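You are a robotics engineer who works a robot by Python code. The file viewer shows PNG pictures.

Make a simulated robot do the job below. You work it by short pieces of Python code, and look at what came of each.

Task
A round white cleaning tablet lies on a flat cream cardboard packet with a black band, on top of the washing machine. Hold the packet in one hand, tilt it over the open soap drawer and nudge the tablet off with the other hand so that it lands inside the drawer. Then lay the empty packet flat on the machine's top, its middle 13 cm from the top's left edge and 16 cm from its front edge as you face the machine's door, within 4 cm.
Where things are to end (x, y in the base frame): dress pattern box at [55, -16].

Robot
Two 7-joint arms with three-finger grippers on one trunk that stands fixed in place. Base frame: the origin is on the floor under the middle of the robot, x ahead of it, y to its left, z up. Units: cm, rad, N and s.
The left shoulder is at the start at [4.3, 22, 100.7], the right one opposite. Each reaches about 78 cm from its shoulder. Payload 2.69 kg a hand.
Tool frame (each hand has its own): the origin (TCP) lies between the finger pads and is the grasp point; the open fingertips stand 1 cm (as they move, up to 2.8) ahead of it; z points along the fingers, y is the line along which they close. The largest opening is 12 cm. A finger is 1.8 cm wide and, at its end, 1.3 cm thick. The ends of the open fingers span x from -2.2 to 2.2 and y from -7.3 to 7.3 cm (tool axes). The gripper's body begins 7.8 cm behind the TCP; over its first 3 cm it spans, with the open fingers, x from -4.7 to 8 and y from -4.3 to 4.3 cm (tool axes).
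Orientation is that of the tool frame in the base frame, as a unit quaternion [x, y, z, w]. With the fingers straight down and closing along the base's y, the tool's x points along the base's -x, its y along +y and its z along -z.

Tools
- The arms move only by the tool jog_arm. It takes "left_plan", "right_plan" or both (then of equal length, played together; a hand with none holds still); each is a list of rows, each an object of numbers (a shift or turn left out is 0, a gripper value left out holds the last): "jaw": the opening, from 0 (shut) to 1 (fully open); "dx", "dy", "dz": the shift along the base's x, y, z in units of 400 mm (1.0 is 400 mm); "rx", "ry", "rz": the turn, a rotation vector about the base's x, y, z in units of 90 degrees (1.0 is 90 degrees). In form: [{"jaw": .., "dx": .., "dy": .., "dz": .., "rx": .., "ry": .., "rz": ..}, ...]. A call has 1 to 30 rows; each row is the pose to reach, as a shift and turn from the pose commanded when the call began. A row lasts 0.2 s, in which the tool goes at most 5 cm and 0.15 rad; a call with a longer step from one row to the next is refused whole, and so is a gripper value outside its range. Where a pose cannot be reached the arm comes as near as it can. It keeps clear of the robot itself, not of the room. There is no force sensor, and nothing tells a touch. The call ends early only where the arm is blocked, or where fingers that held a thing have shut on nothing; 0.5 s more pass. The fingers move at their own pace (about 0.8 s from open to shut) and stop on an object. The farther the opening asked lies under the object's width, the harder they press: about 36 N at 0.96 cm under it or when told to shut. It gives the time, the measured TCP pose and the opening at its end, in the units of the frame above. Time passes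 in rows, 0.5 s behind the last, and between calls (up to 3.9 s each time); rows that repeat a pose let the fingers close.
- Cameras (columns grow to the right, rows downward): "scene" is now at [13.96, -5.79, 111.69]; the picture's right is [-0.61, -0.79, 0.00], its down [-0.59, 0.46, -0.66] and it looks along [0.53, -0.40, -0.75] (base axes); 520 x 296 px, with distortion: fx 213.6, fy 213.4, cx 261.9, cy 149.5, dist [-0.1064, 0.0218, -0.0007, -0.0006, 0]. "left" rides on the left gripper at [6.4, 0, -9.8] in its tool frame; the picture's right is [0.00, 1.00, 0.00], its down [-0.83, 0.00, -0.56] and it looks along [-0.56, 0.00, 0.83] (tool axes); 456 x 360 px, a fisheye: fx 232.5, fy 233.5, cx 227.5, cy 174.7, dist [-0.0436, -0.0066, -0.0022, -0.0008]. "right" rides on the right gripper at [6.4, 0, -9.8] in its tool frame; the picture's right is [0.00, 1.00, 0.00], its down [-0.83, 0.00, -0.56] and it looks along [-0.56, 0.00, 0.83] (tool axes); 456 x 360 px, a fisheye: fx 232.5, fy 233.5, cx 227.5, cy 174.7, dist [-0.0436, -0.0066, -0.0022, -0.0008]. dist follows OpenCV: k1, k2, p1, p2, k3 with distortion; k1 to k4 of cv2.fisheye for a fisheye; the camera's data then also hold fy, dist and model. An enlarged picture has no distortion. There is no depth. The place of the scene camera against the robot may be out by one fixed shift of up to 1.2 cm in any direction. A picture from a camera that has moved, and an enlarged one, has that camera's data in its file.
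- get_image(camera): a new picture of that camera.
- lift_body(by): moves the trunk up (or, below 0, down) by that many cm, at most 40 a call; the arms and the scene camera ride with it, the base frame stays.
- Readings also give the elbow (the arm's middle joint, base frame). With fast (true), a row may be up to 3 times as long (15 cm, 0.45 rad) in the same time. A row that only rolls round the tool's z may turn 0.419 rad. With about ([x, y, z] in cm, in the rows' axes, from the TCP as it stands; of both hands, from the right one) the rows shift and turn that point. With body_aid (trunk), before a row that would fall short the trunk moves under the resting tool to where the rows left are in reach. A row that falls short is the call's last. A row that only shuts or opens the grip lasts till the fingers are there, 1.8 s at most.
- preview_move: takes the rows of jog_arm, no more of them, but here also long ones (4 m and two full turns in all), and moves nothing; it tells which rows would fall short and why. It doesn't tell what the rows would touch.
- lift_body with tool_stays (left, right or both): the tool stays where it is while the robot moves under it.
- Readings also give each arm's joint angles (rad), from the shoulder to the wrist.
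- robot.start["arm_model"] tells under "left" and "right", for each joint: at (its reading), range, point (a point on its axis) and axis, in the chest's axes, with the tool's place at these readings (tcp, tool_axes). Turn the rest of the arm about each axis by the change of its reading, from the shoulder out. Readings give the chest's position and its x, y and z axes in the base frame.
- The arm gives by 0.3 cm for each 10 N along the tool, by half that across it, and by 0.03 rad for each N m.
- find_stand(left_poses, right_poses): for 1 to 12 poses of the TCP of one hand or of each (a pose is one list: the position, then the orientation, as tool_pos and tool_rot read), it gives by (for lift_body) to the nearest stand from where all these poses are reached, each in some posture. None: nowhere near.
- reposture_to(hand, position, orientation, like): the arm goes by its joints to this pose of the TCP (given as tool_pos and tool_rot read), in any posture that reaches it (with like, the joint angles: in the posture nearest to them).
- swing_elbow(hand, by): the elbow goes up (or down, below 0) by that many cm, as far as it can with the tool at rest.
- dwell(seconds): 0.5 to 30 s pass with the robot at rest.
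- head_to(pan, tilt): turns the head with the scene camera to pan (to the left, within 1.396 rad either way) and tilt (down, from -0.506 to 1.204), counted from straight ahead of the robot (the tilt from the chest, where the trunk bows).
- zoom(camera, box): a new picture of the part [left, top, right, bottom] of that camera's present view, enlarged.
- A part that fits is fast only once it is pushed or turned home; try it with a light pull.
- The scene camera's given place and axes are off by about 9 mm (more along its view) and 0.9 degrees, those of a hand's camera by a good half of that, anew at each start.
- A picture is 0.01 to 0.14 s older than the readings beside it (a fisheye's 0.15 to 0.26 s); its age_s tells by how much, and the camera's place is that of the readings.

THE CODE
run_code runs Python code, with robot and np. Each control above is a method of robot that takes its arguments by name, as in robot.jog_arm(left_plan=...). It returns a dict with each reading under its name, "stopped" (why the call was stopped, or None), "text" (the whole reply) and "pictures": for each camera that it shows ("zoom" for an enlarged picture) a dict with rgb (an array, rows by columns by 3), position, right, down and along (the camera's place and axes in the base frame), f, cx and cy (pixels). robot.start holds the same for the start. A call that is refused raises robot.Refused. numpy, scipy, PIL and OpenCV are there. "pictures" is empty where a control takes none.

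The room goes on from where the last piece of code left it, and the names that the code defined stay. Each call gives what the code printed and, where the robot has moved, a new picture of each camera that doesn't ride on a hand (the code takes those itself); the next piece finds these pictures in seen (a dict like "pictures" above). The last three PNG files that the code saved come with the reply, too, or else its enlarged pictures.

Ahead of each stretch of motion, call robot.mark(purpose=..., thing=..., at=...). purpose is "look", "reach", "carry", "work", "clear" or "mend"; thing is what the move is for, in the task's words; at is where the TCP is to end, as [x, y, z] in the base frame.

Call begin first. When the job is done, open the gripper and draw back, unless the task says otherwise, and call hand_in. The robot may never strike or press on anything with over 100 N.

Request:
begin()

```text
The code runs in /workdir/runs/start0.
time_s: 0.0
left_tool_pos: [40.33, 4.32, 102.81]
left_tool_rot: [0.002, 1.0, -0.001, 0.001]
left_width: 11.99
left_joint angles: [2.96, 0.134, 0.922, 1.375, -0.522, -1.499, 0.846]
left_elbow: [21.36, 23.49, 124.31]
right_tool_pos: [33.22, -23.22, 107.83]
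right_tool_rot: [0.0, 1.0, 0.001, 0.0]
right_width: 12.0
right_joint angles: [2.96, 0.815, 1.274, 1.698, -0.836, -1.93, 0.918]
right_elbow: [16.91, -41.32, 118.82]
trunk travel left (down, up): [-37.4, 6.4]
chest position: [2.33, -0.07, 101.37]
chest axes: [[0.9256, -0.0002, -0.3785], [0.0002, 1.0, 0.0], [0.3785, -0.0001, 0.9256]]
head pan, tilt: [-0.654, 0.845]
at 0 s; pictures: scene
```

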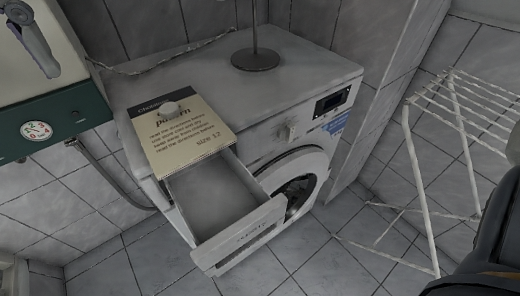

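```python
import json
from PIL import Image
print({k:(v if k not in('pictures',) else None) for k,v in robot.start.items()})
p=robot.start['pictures']['scene']
print({k:v for k,v in p.items() if k!='rgb'})
def save(p,name,s=1):
    im=Image.fromarray(p['rgb'])
    if s!=1: im=im.resize((im.width*s,im.height*s),Image.LANCZOS)
    im.save(name)
save(p,'scene0.png',3)
z=robot.zoom(camera='scene',box=[110,70,300,280])
print(z['text'])
save(z['pictures']['zoom'],'z0.png')
l=robot.get_image(camera='left'); r=robot.get_image(camera='right')
Image.fromarray(np.hstack([l['pictures']['left']['rgb'],r['pictures']['right']['rgb']])).resize((1824,720),Image.LANCZOS).save('lr0.png')
for q in (z['pictures']['zoom'],l['pictures']['left'],r['pictures']['right']):print({k:v for k,v in q.items() if k!='rgb'})
```

```text
{'stopped': None, 'text': 'time_s: 0.0\nleft_tool_pos: [40.33, 4.32, 102.81]\nleft_tool_rot: [0.002, 1.0, -0.001, 0.001]\nleft_width: 11.99\nleft_joint angles: [2.96, 0.134, 0.922, 1.375, -0.522, -1.499, 0.846]\nleft_elbow: [21.36, 23.49, 124.31]\nright_tool_pos: [33.22, -23.22, 107.83]\nright_tool_rot: [0.0, 1.0, 0.001, 0.0]\nright_width: 12.0\nright_joint angles: [2.96, 0.815, 1.274, 1.698, -0.836, -1.93, 0.918]\nright_elbow: [16.91, -41.32, 118.82]\ntrunk travel left (down, up): [-37.4, 6.4]\nchest position: [2.33, -0.07, 101.37]\nchest axes: [[0.9256, -0.0002, -0.3785], [0.0002, 1.0, 0.0], [0.3785, -0.0001, 0.9256]]\nhead pan, tilt: [-0.654, 0.845]', 'time_s': 0.0, 'left_tool_pos': [40.33, 4.32, 102.81], 'left_tool_rot': [0.002, 1.0, -0.001, 0.001], 'left_width': 11.99, 'left_joint angles': [2.96, 0.134, 0.922, 1.375, -0.522, -1.499, 0.846], 'left_elbow': [21.36, 23.49, 124.31], 'right_tool_pos': [33.22, -23.22, 107.83], 'right_tool_rot': [0.0, 1.0, 0.001, 0.0], 'right_width':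 12.0, 'right_joint angles': [2.96, 0.815, 1.274, 1.698, -0.836, -1.93, 0.918], 'right_elbow': [16.91, -41.32, 118.82], 'trunk travel left (down, up)': [-37.4, 6.4], 'chest position': [2.33, -0.07, 101.37], 'chest axes': [[0.9256, -0.0002, -0.3785], [0.0002, 1.0, 0.0], [0.3785, -0.0001, 0.9256]], 'head pan, tilt': [-0.654, 0.845], 'pictures': None, 'arm_model': {'left': {'at': [2.96008, 0.13422, 0.92118, 1.3748, -0.5222, -1.49959, 0.84683], 'range': [[-1.15192, 2.96706], [-0.40143, 2.56563], [-2.56563, 2.56563], [0.03491, 2.51327], [-2.86234, 2.86234], [-2.00713, 2.00713], [-3.00197, 3.00197]], 'point': [[2.0, 15.42, 0.0], [2.0, 22.02, 0.0], [3.56, 23.19, 8.52], [8.95, 23.68, 28.37], [14.59, 18.06, 32.68], [26.24, 4.39, 36.07], [28.33, 4.38, 30.98]], 'axis': [[0.0, -1.0, 0.0], [-0.9836, 0.0, 0.1806], [-0.179, -0.1338, -0.9747], [0.7686, 0.5995, -0.2234], [-0.6373, 0.7479, -0.1855], [-0.694, -0.6617, -0.2837], [-0.3795, 0.0013, 0.9252]], 'slides': [False, False, False, False, False, False, False], 'tcp': [34.6, 4.36, 15.68], 'tool_axes': [[-0.9252, 0.0008, -0.3795], [0.0012, 1.0, -0.0009], [0.3795, -0.0013, -0.9252]]}, 'right': {'at': [2.96008, 0.81542, 1.27461, 1.69908, -0.83619, -1.92999, 0.91787], 'range': [[-1.15192, 2.96706], [-0.40143, 2.56563], [-2.56563, 2.56563], [0.03491, 2.51327], [-2.86234, 2.86234], [-2.00713, 2.00713], [-3.00197, 3.00197]], 'point': [[2.0, -15.42, 0.0], [2.0, -22.02, 0.0], [3.08, -28.38, 5.89], [6.77, -41.37, 21.42], [10.66, -36.78, 28.2], [17.85, -23.19, 38.08], [19.93, -23.19, 32.99]], 'axis': [[0.0, -1.0, 0.0], [0.9836, 0.0, -0.1806], [0.1238, -0.728, 0.6743], [-0.9024, 0.2001, 0.3817], [0.3936, 0.7434, 0.5408], [0.7351, -0.6077, 0.3005], [0.3784, 0.0001, -0.9256]], 'slides': [False, False, False, False, False, False, False], 'tcp': [26.19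, -23.19, 17.68], 'tool_axes': [[-0.9256, 0.0003, -0.3784], [0.0003, 1.0, 0.0002], [0.3784, 0.0001, -0.9256]]}}}
{'position': array([ 13.96,  -5.79, 111.69]), 'right': array([-0.6094, -0.7929,  0.    ]), 'down': array([-0.5928,  0.4556, -0.6641]), 'along': array([ 0.5266, -0.4047, -0.7476]), 'f': 213.6, 'cx': 261.9, 'cy': 149.5, 'fy': 213.4, 'dist': array([-0.1064,  0.0218, -0.0007, -0.0006,  0.    ]), 'model': 'radial', 'age_s': 0.022}
1.29 times; it has an f, cx and cy of its own
{'position': array([ 13.96,  -5.79, 111.69]), 'right': array([-0.6094, -0.7929,  0.    ]), 'down': array([-0.5928,  0.4556, -0.6641]), 'along': array([ 0.5266, -0.4047, -0.7476]), 'f': 276.2, 'cx': 341.7, 'cy': 109.8, 'age_s': 0.022}
{'position': array([ 34.02,   4.43, 112.66]), 'right': array([ 0.0058,  1.    , -0.0011]), 'down': array([ 0.831 , -0.0042,  0.5563]), 'along': array([ 0.5563, -0.0041, -0.831 ]), 'f': 232.5, 'cx': 227.5, 'cy': 174.7, 'fy': 233.5, 'dist': array([-0.0436, -0.0066, -0.0022, -0.0008]), 'model': 'fisheye', 'age_s': 0.164}
{'position': array([ 26.95, -23.14, 117.65]), 'right': array([-4.4e-03,  1.0e+00,  2.0e-04]), 'down': array([0.832 , 0.0036, 0.5548]), 'along': array([ 0.5548,  0.0027, -0.832 ]), 'f': 232.5, 'cx': 227.5, 'cy': 174.7, 'fy': 233.5, 'dist': array([-0.0436, -0.0066, -0.0022, -0.0008]), 'model': 'fisheye', 'age_s': 0.18}
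at 0 s; pictures: scene0.png, z0.png, lr0.png
```

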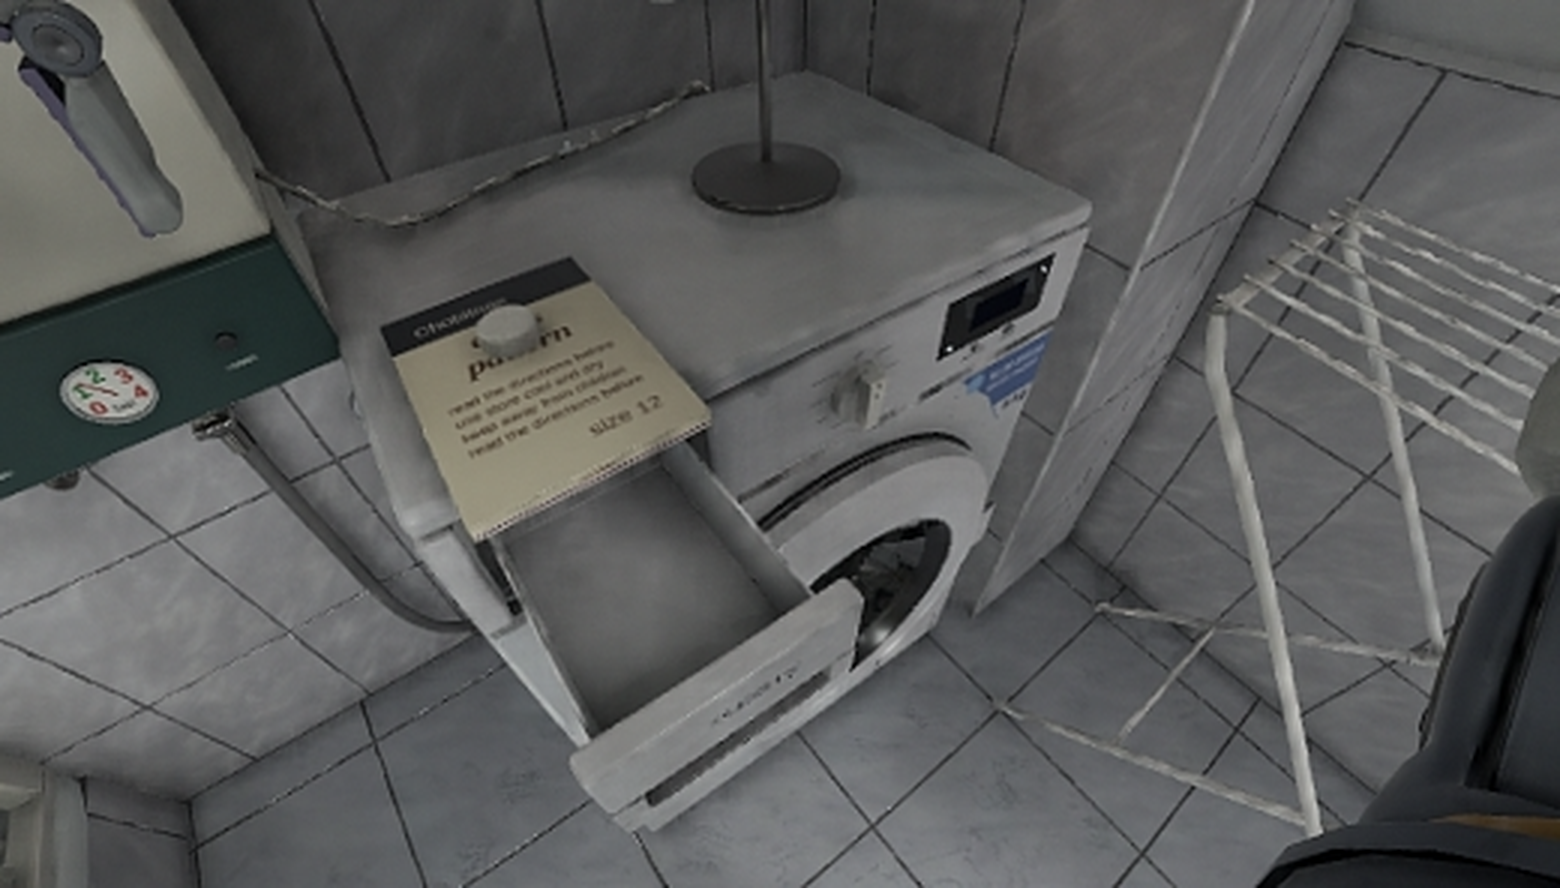

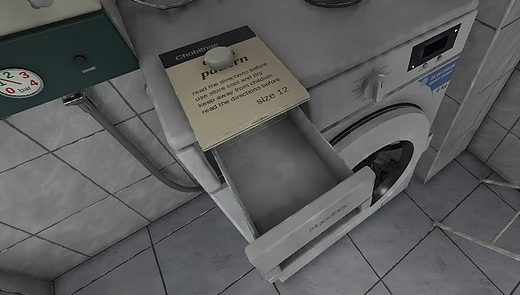

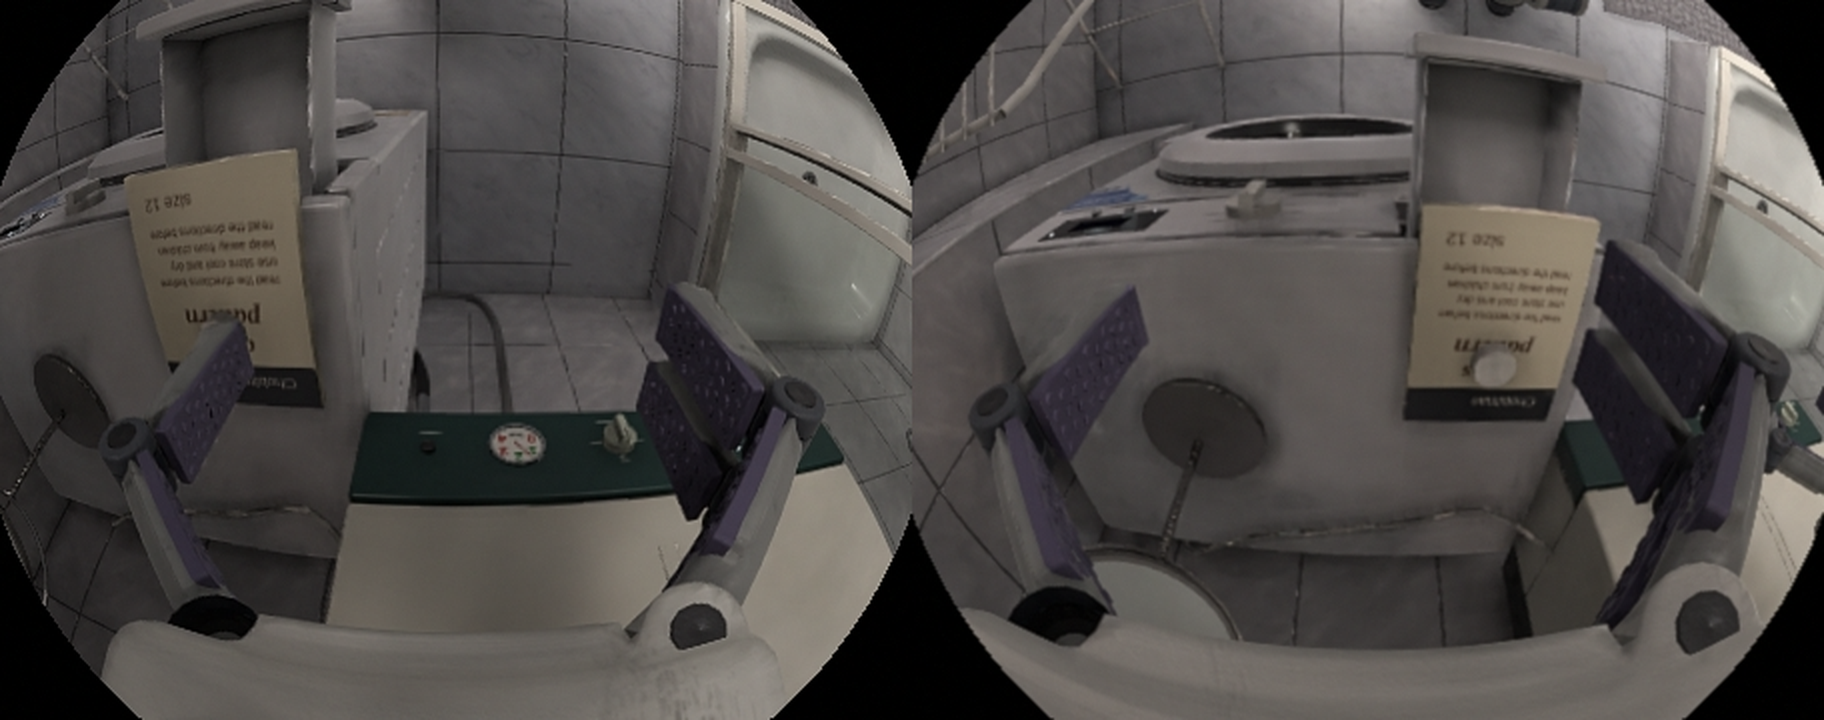

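```python
import cv2
from scipy.spatial.transform import Rotation as Rot
def ray(p,u,v):
    fy=p.get('fy',p['f'])
    K=np.array([[p['f'],0,p['cx']],[0,fy,p['cy']],[0,0,1.]])
    pt=np.array([[[u,v]]],float)
    if 'dist' in p and p.get('model')=='fisheye': n=cv2.fisheye.undistortPoints(pt,K,np.array(p['dist'],float))[0,0]
    elif 'dist' in p: n=cv2.undistortPointsIter(pt,K,np.array(p['dist'],float),None,None,(3,100,1e-9))[0,0]
    else: n=np.array([(u-p['cx'])/p['f'],(v-p['cy'])/fy])
    d=n[0]*p['right']+n[1]*p['down']+p['along']
    return np.array(p['position'],float),d/np.linalg.norm(d)
def proj(p,X):
    X=np.atleast_2d(np.array(X,float))-p['position']
    c=np.stack([X@p['right'],X@p['down'],X@p['along']],1)
    fy=p.get('fy',p['f'])
    K=np.array([[p['f'],0,p['cx']],[0,fy,p['cy']],[0,0,1.]])
    if 'dist' in p and p.get('model')=='fisheye': return cv2.fisheye.projectPoints(c[None],np.zeros(3),np.zeros(3),K,np.array(p['dist'],float))[0][0]
    d=np.array(p['dist'],float) if 'dist' in p else np.zeros(5)
    return cv2.projectPoints(c,np.zeros(3),np.zeros(3),K,d)[0][:,0]
def tri(*obs):
    A=np.zeros((3,3));b=np.zeros(3);rs=[]
    for p,u,v in obs:
        o,d=ray(p,u,v);M=np.eye(3)-np.outer(d,d);A+=M;b+=M@o;rs.append((o,M))
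    X=np.linalg.solve(A,b)
    return X.round(2),[round(float(np.linalg.norm(M@(X-o))),2) for o,M in rs]
def onz(p,u,v,z):
    o,d=ray(p,u,v);return (o+d*(z-o[2])/d[2]).round(2)
S0=robot.start['pictures']['scene'];L0=l['pictures']['left'];R0=r['pictures']['right']
zs=robot.zoom(camera='scene',box=[110,75,260,190])['pictures']['zoom']
zl=robot.zoom(camera='left',box=[50,60,190,215])['pictures']['zoom']
zr=robot.zoom(camera='right',box=[230,90,360,220])['pictures']['zoom']
for n,q in (('zs',zs),('zl',zl),('zr',zr)):
    save(q,n+'.png',3);print(q['rgb'].shape,{k:v for k,v in q.items() if k!='rgb'})
```

```text
(295, 520, 3) {'position': array([ 13.96,  -5.79, 111.69]), 'right': array([-0.6094, -0.7929,  0.    ]), 'down': array([-0.5928,  0.4556, -0.6641]), 'along': array([ 0.5266, -0.4047, -0.7476]), 'f': 514.9, 'cx': 457.5, 'cy': 191.5, 'age_s': 0.022}
(456, 456, 3) {'position': array([ 34.02,   4.43, 112.66]), 'right': array([ 0.0058,  1.    , -0.0011]), 'down': array([ 0.831 , -0.0042,  0.5563]), 'along': array([ 0.5563, -0.0041, -0.831 ]), 'f': 447.6, 'cx': 529.4, 'cy': 346.5, 'age_s': 0.164}
(456, 456, 3) {'position': array([ 26.95, -23.14, 117.65]), 'right': array([-4.4e-03,  1.0e+00,  2.0e-04]), 'down': array([0.832 , 0.0036, 0.5548]), 'along': array([ 0.5548,  0.0027, -0.832 ]), 'f': 663.4, 'cx': -7.3, 'cy': 300.1, 'age_s': 0.18}
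at 0 s; pictures: zs.png, zl.png, zr.png
```

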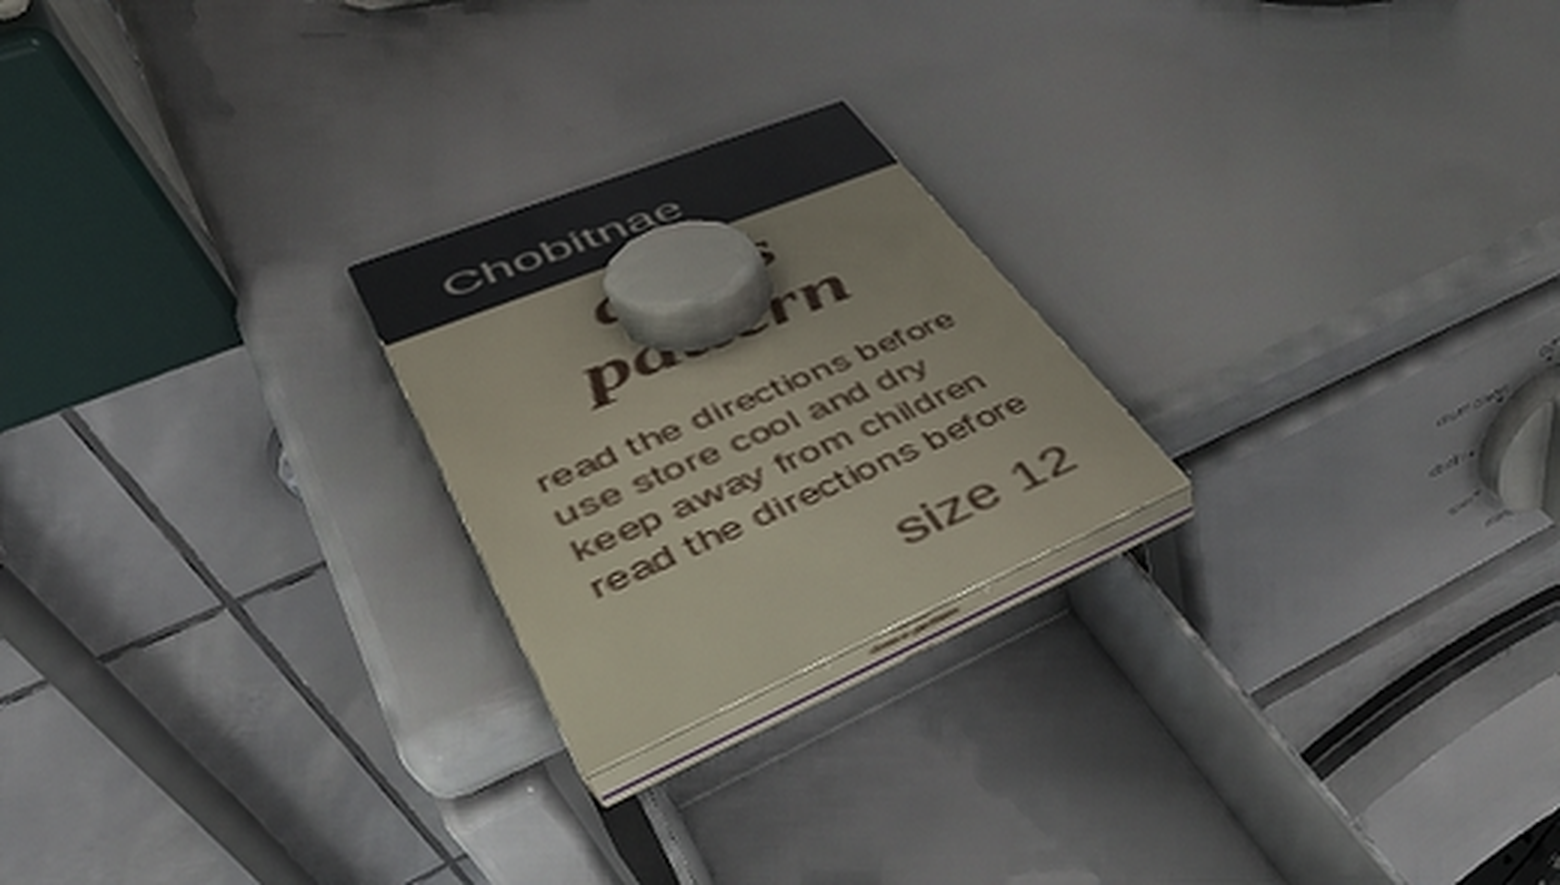

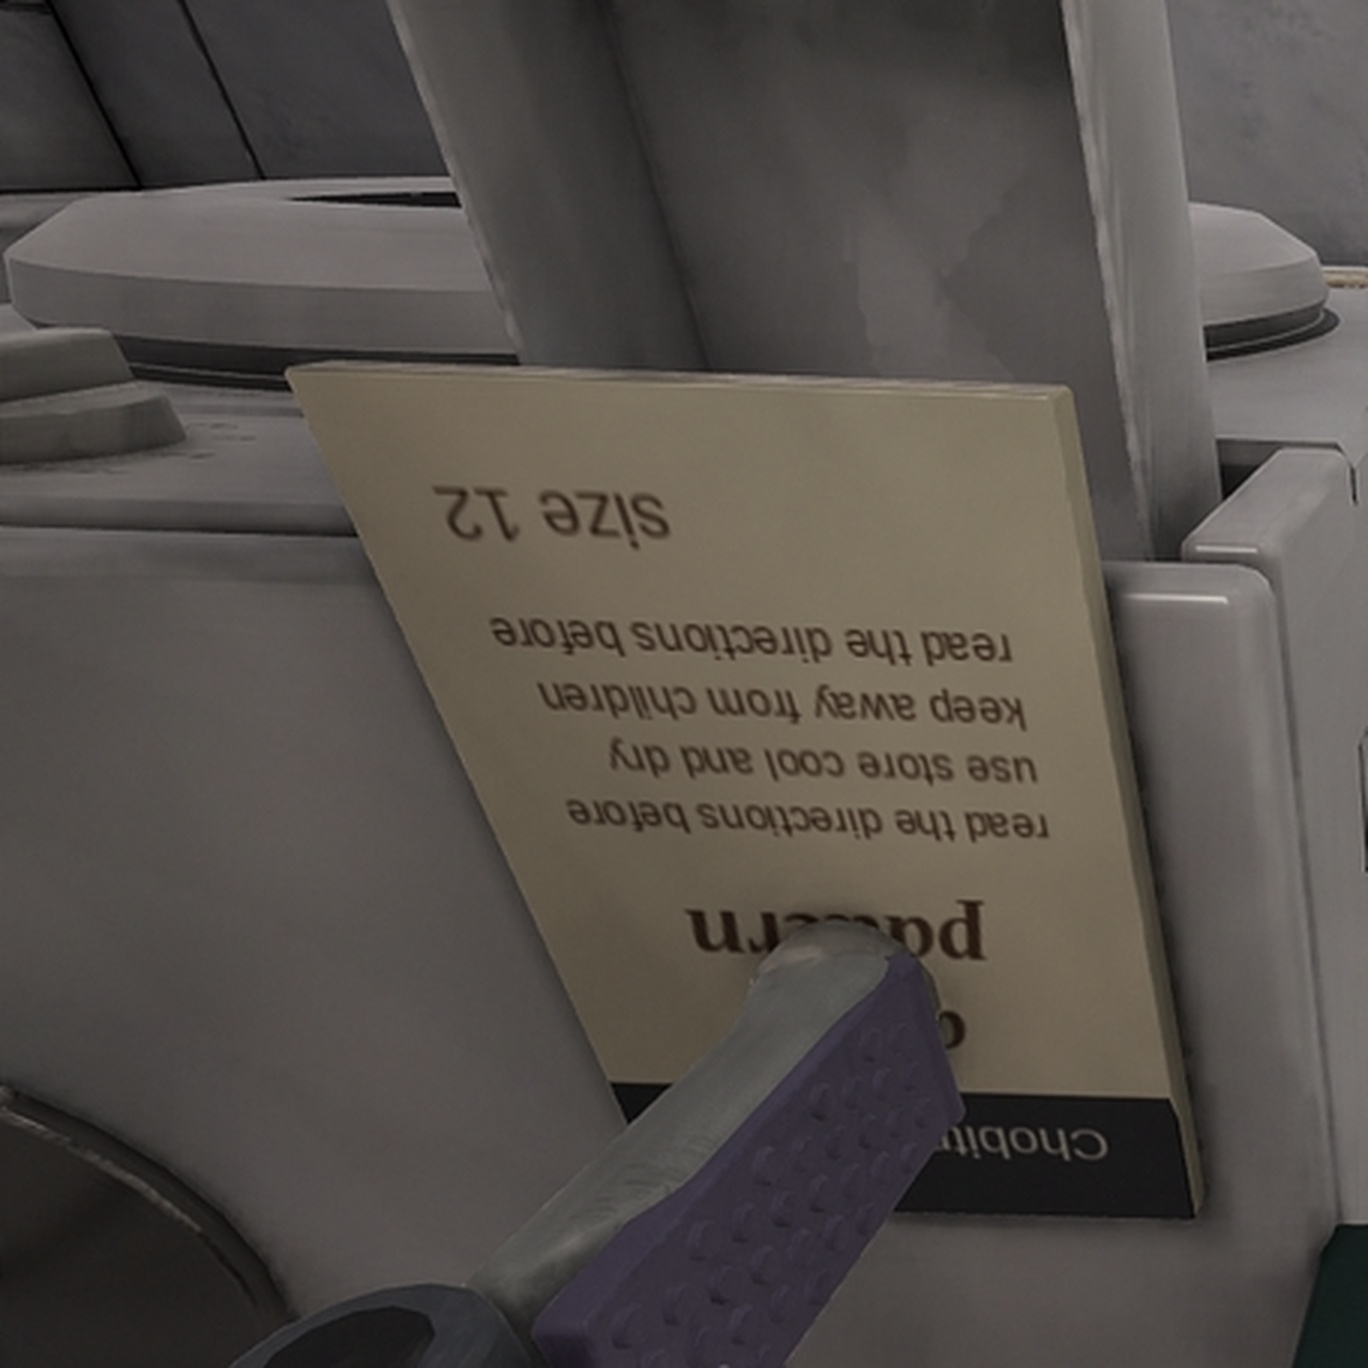

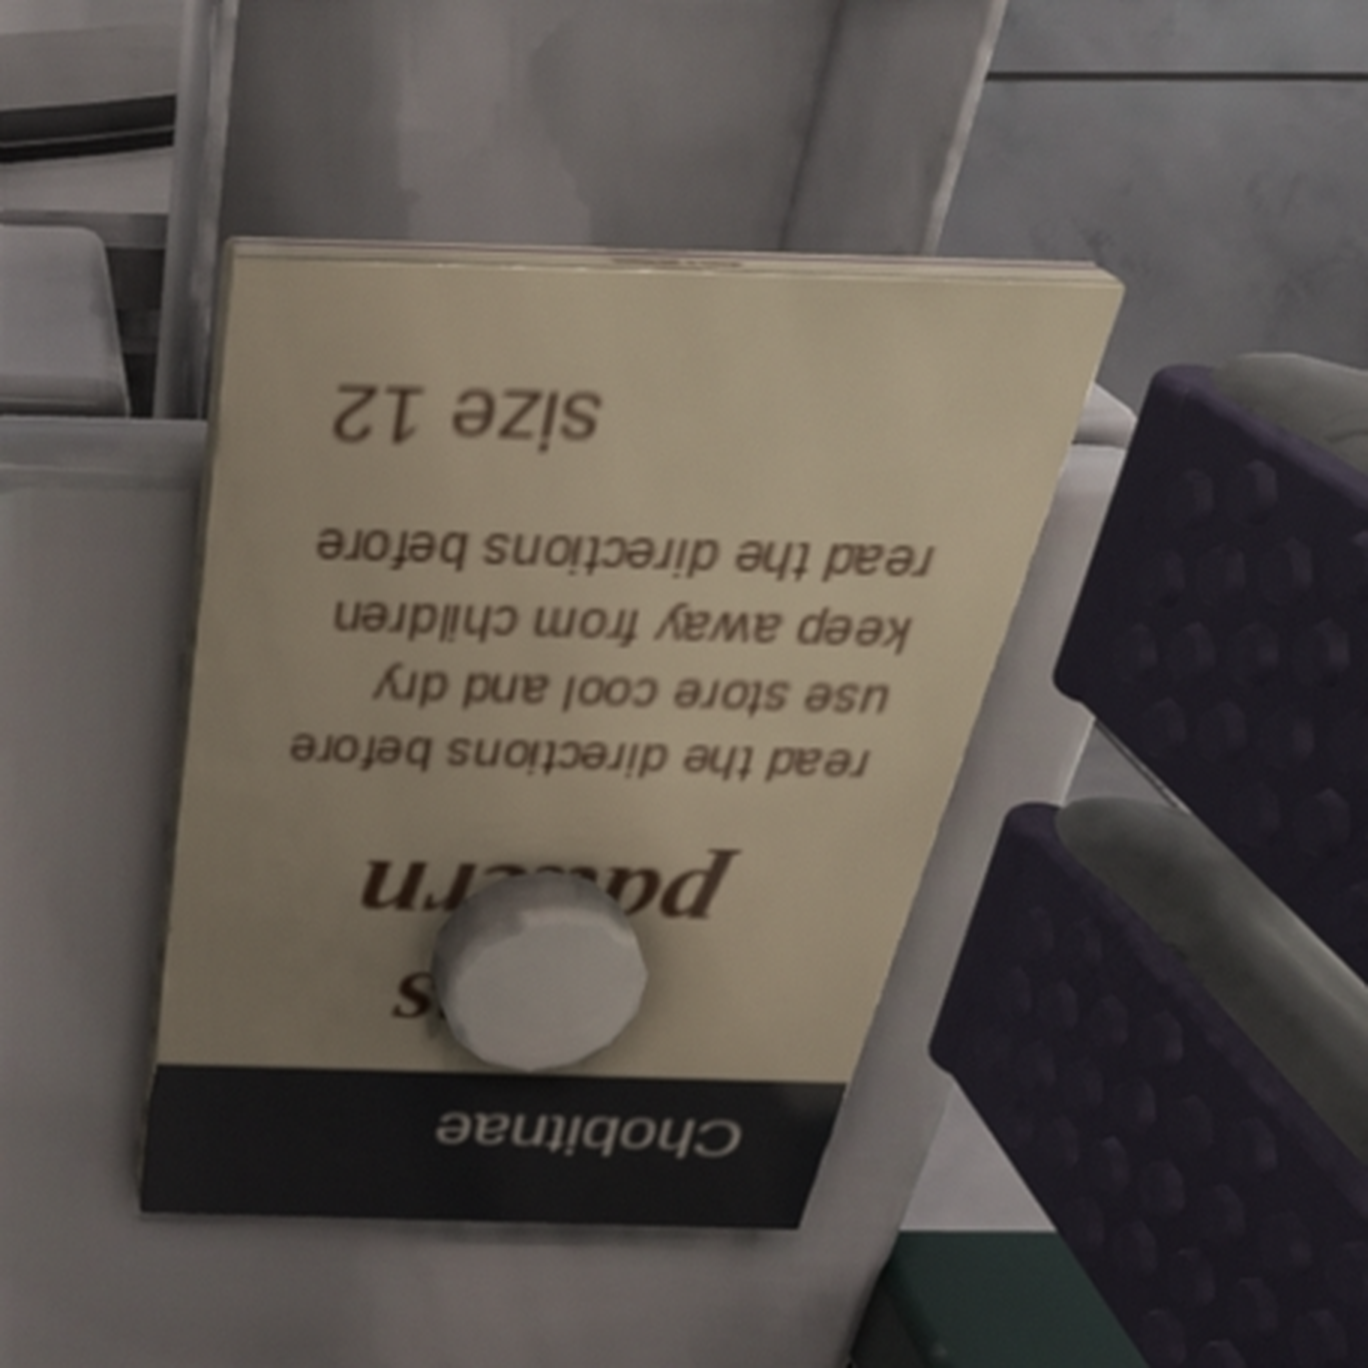

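```python
def P(p,u,v,s=3): return (p,(u+.5)/s-.5,(v+.5)/s-.5)
pts={
'FL':[P(zs,587,779),P(zl,1049,397),P(zr,1124,286)],
'FR':[P(zs,1189,480),P(zl,286,374),P(zr,235,256)],
'BL':[P(zs,348,268),P(zl,1195,1217),P(zr,799,1229)],
'BR':[P(zs,842,99),P(zr,141,1211)],
'bandL':[P(zs,386,346),P(zl,1169,1098),P(zr,846,1083)],
'bandR':[P(zs,897,162),P(zl,610,1082),P(zr,158,1064)],
'FLb':[P(zs,606,808),P(zl,1070,386),P(zr,1095,263)],
'FRb':[P(zs,1193,517),P(zl,328,361),P(zr,232,237)],
's_size':[P(zs,911,529),P(zl,652,518),P(zr,584,414)],
'p':[P(zs,599,404),P(zl,971,904),P(zr,724,852)],
'tabtop':[P(zs,683,268),P(zr,546,988)],
}
for k,o in pts.items():
    print(k,tri(*o), 'LR', tri(*o[1:])[0] if len(o)==3 else None)
zs2=robot.zoom(camera='scene',box=[120,130,310,290])['pictures']['zoom']
zl2=robot.zoom(camera='left',box=[60,0,220,130])['pictures']['zoom']
zr2=robot.zoom(camera='right',box=[230,5,360,135])['pictures']['zoom']
for n,q in (('zs',zs2),('zl',zl2),('zr',zr2)):
    save(q,n+'.png',3)
```

```text
FL (array([37.  , -4.7 , 86.28]), [0.7, 0.92, 0.83]) LR [36.99 -5.12 86.25]
FR (array([ 36.81, -18.67,  85.9 ]), [0.65, 0.61, 0.97]) LR [ 36.7 -19.1  85.6]
BL (array([56.27, -5.27, 86.78]), [0.73, 0.51, 0.55]) LR [56.27 -5.67 86.71]
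BR (array([ 56.86, -19.05,  85.79]), [0.67, 0.67]) LR None
bandL (array([52.45, -5.21, 86.75]), [0.75, 0.6, 0.61]) LR [52.44 -5.64 86.7 ]
bandR (array([ 52.46, -18.95,  86.28]), [0.7, 0.34, 0.7]) LR [ 52.5  -19.4   85.98]
FLb (array([36.97, -4.68, 85.24]), [0.7, 0.9, 0.86]) LR [36.95 -5.09 85.16]
FRb (array([ 36.74, -18.63,  84.84]), [0.66, 0.64, 0.9]) LR [ 36.63 -19.05  84.64]
s_size (array([ 39.2 , -12.76,  86.18]), [0.67, 0.7, 0.89]) LR [ 39.13 -13.17  86.  ]
p (array([47.3 , -8.68, 86.51]), [0.76, 0.63, 0.75]) LR [47.3  -9.13 86.37]
tabtop (array([ 49.84, -11.73,  87.06]), [0.6, 0.6]) LR None
at 0 s; pictures: zs.png, zl.png, zr.png
```

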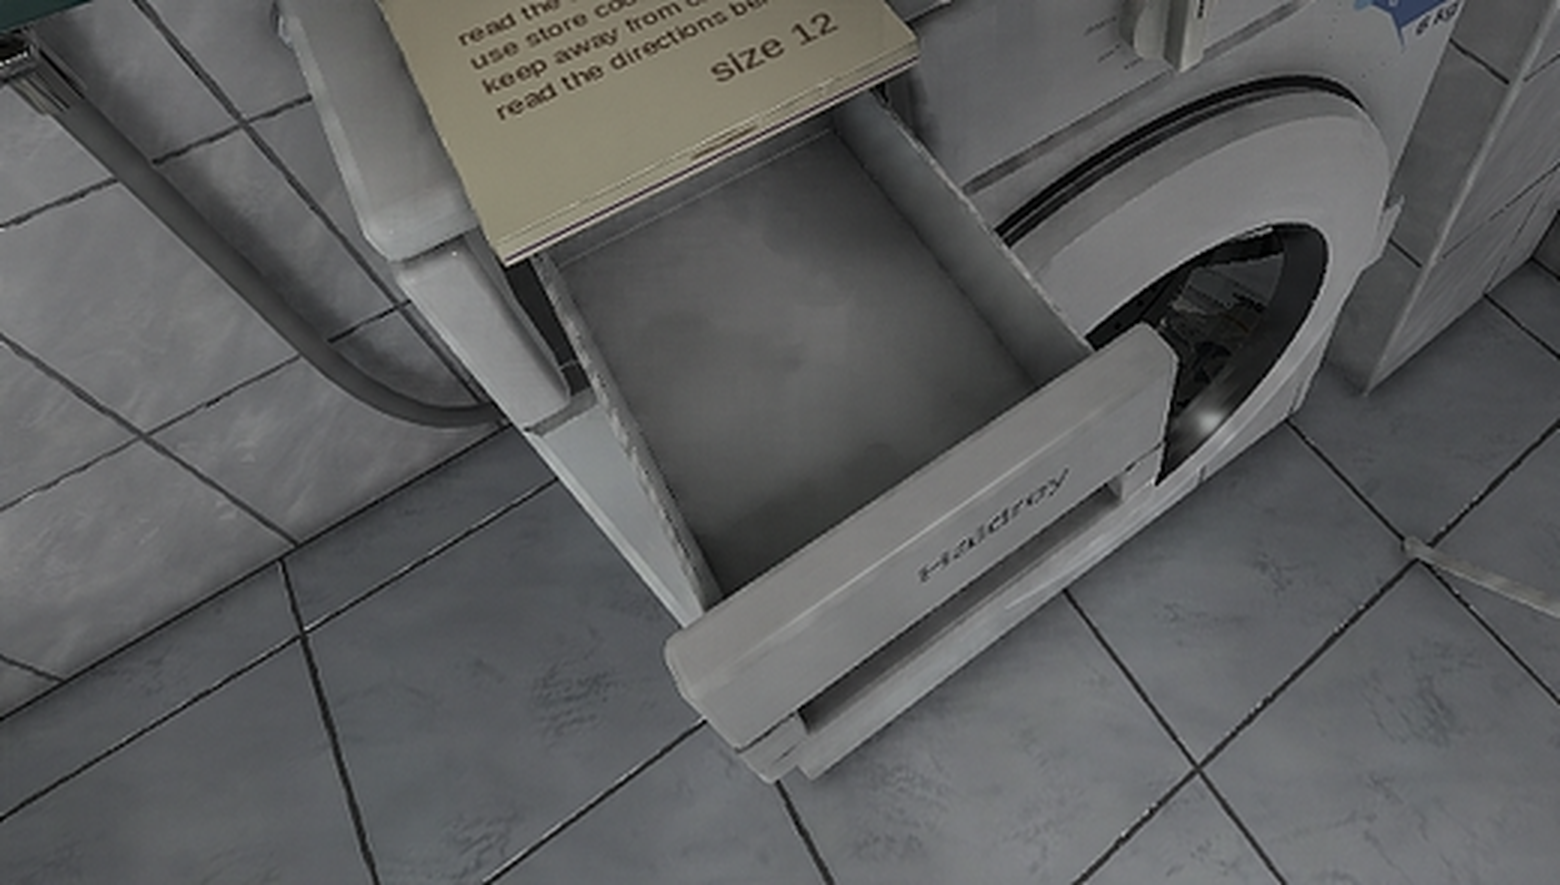

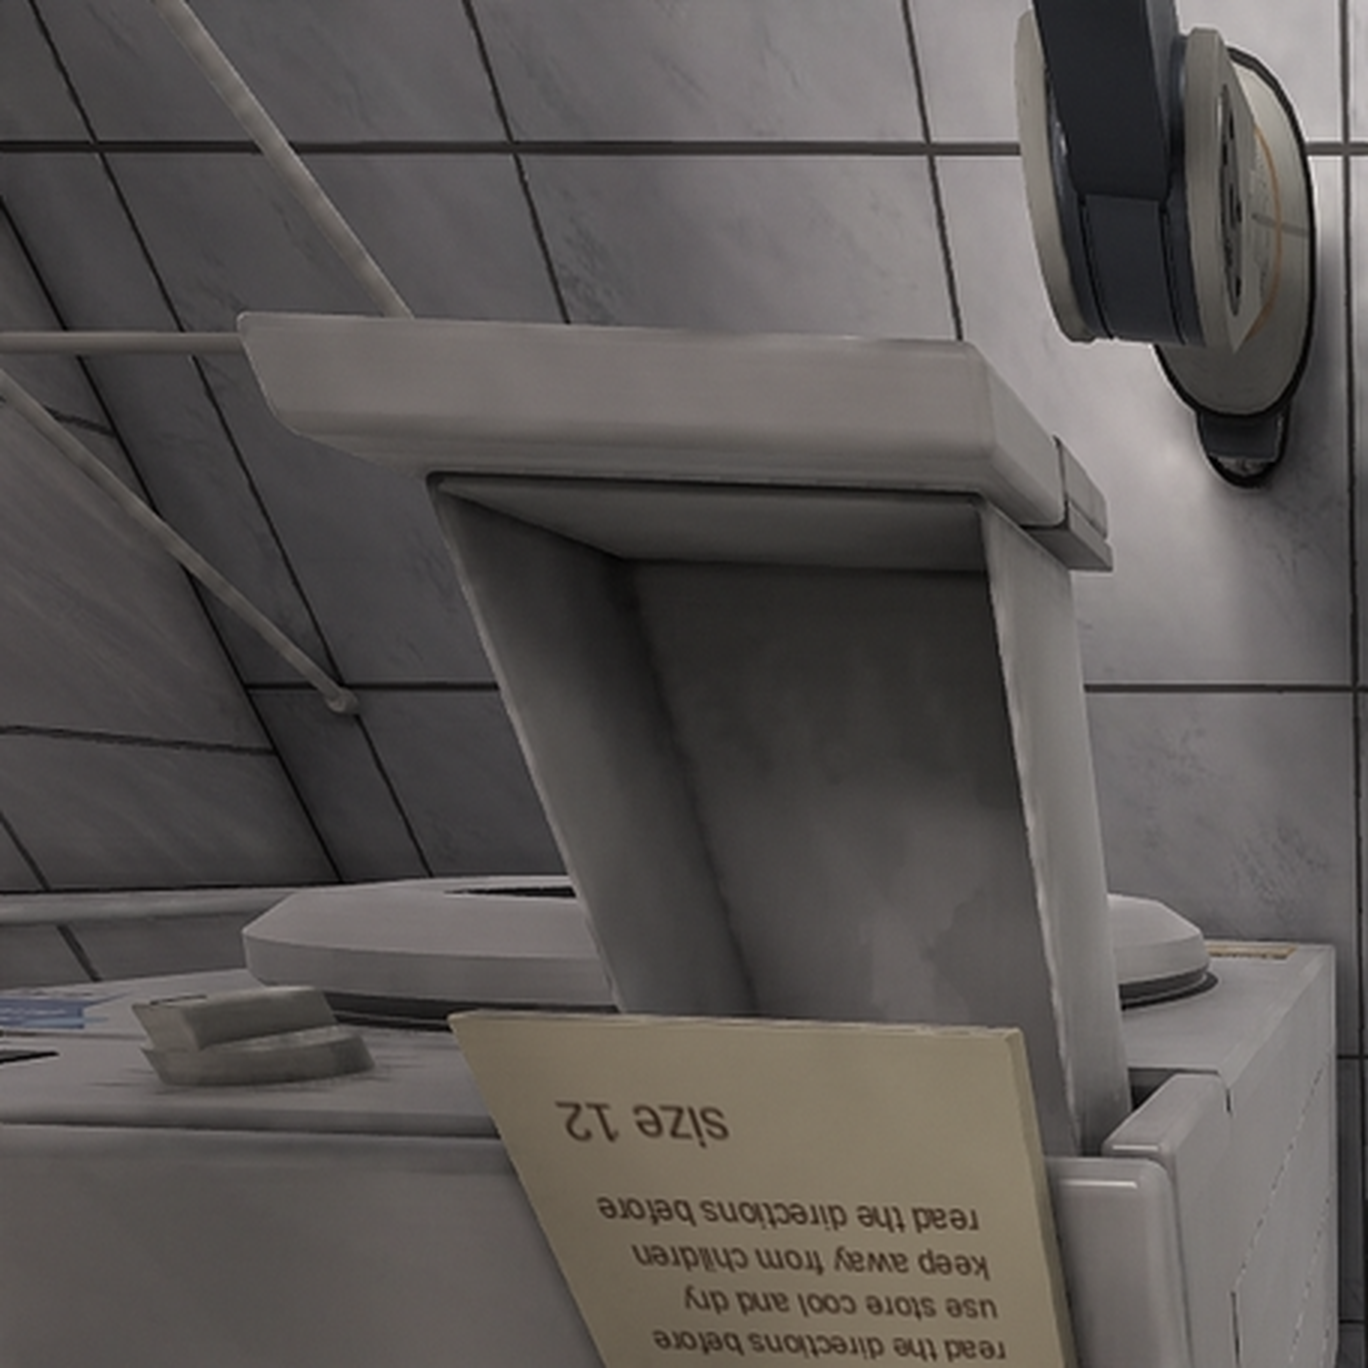

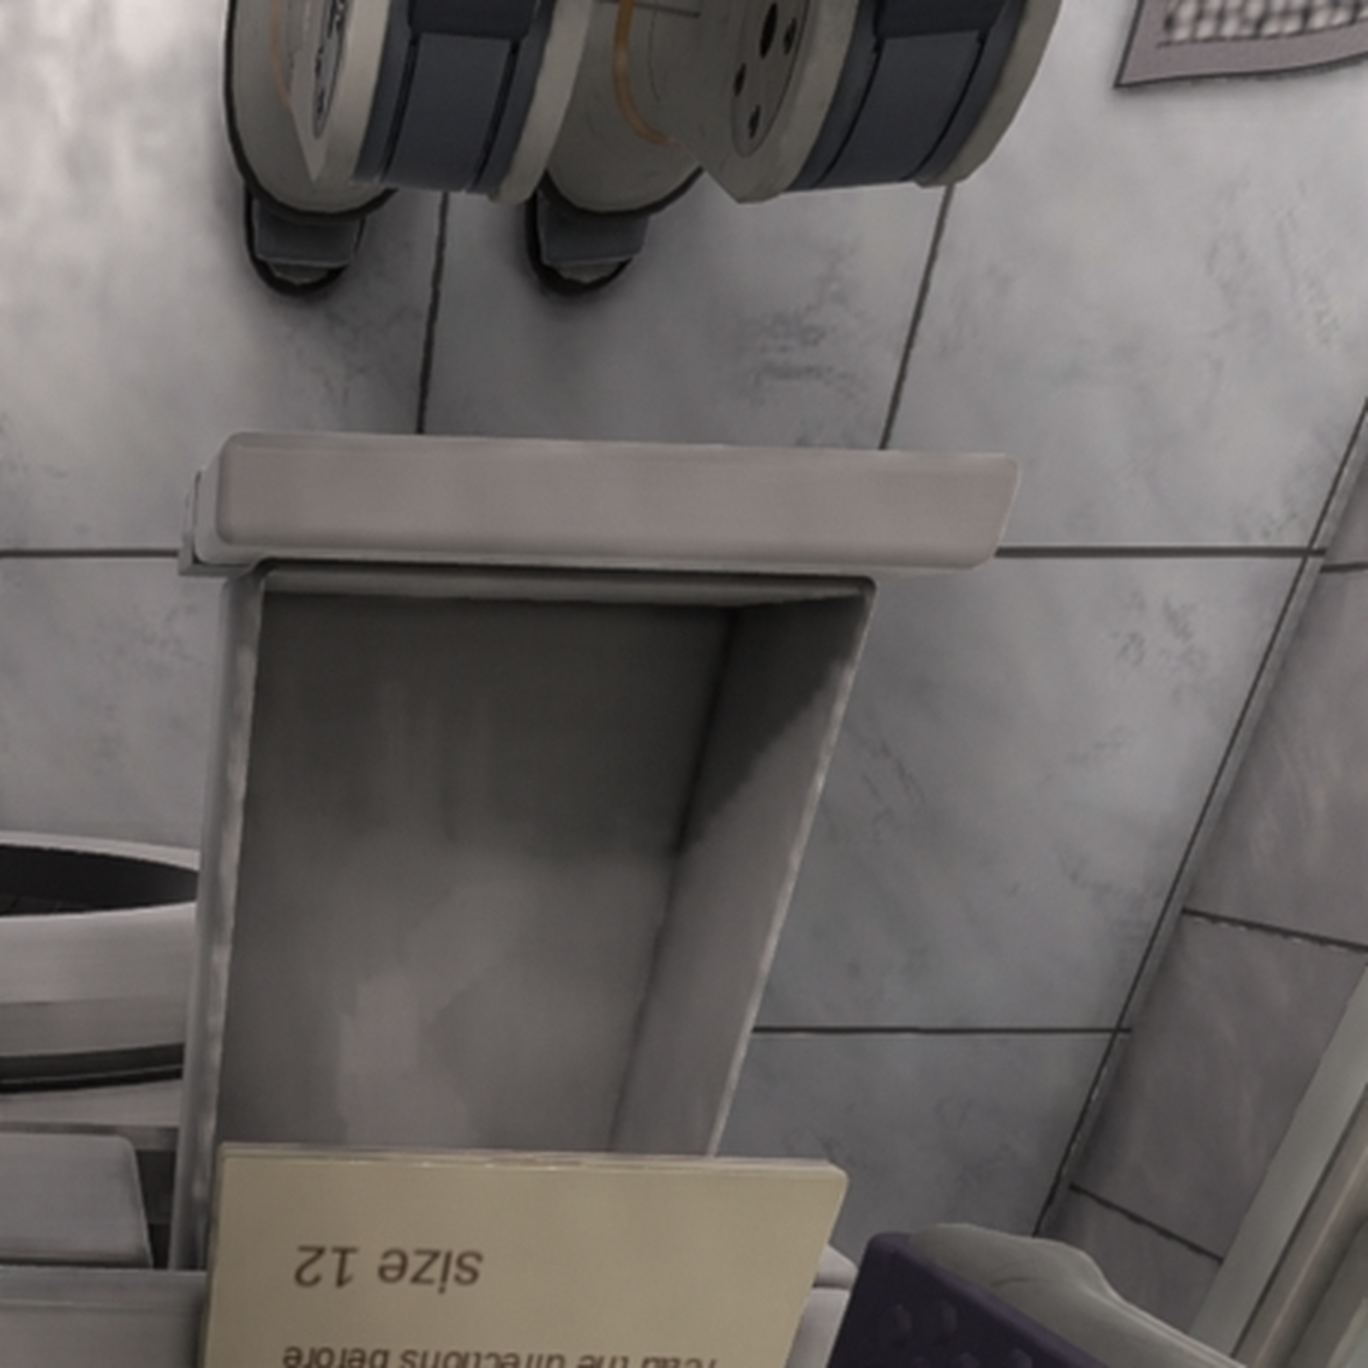

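```python
for nm,p,L in (('s',zs2,[(1197,768),(1420,557),(302,632),(1290,422)]),('l',zl2,[(513,149),(97,147),(927,150),(1343,149),(1357,689),(339,688)]),('r',zr2,[(1313,552),(1121,1030),(423,430),(886,445)])):
    for u,v in L: print(nm,(u,v),onz(*P(p,u,v),0))
zs3=robot.zoom(camera='scene',box=[0,0,260,180])['pictures']['zoom']
zl3=robot.zoom(camera='left',box=[150,40,400,300])['pictures']['zoom']
zr3=robot.zoom(camera='right',box=[30,70,330,330])['pictures']['zoom']
for n,q in (('zs',zs3),('zl',zl3),('zr',zr3)):
    save(q,n+'.png',3)
```

```text
s (1197, 768) [ 21.54 -28.62   0.  ]
s (1420, 557) [ 21.4  -58.94   0.  ]
s (302, 632) [82.36 31.92  0.  ]
s (1290, 422) [ 39.47 -59.06   0.  ]
l (513, 149) [ -8.14 -59.14   0.  ]
l (97, 147) [ -8.42 -88.96   0.  ]
l (927, 150) [ -7.91 -29.43   0.  ]
l (1343, 149) [-7.77  0.43  0.  ]
l (1357, 689) [22.15  0.52  0.  ]
l (339, 688) [ 21.55 -89.81   0.  ]
r (1313, 552) [19.5  62.15  0.  ]
r (1121, 1030) [49.81 62.3   0.  ]
r (423, 430) [13.45  1.23  0.  ]
r (886, 445) [14.07 31.5   0.  ]
at 0 s; pictures: zs.png, zl.png, zr.png
```

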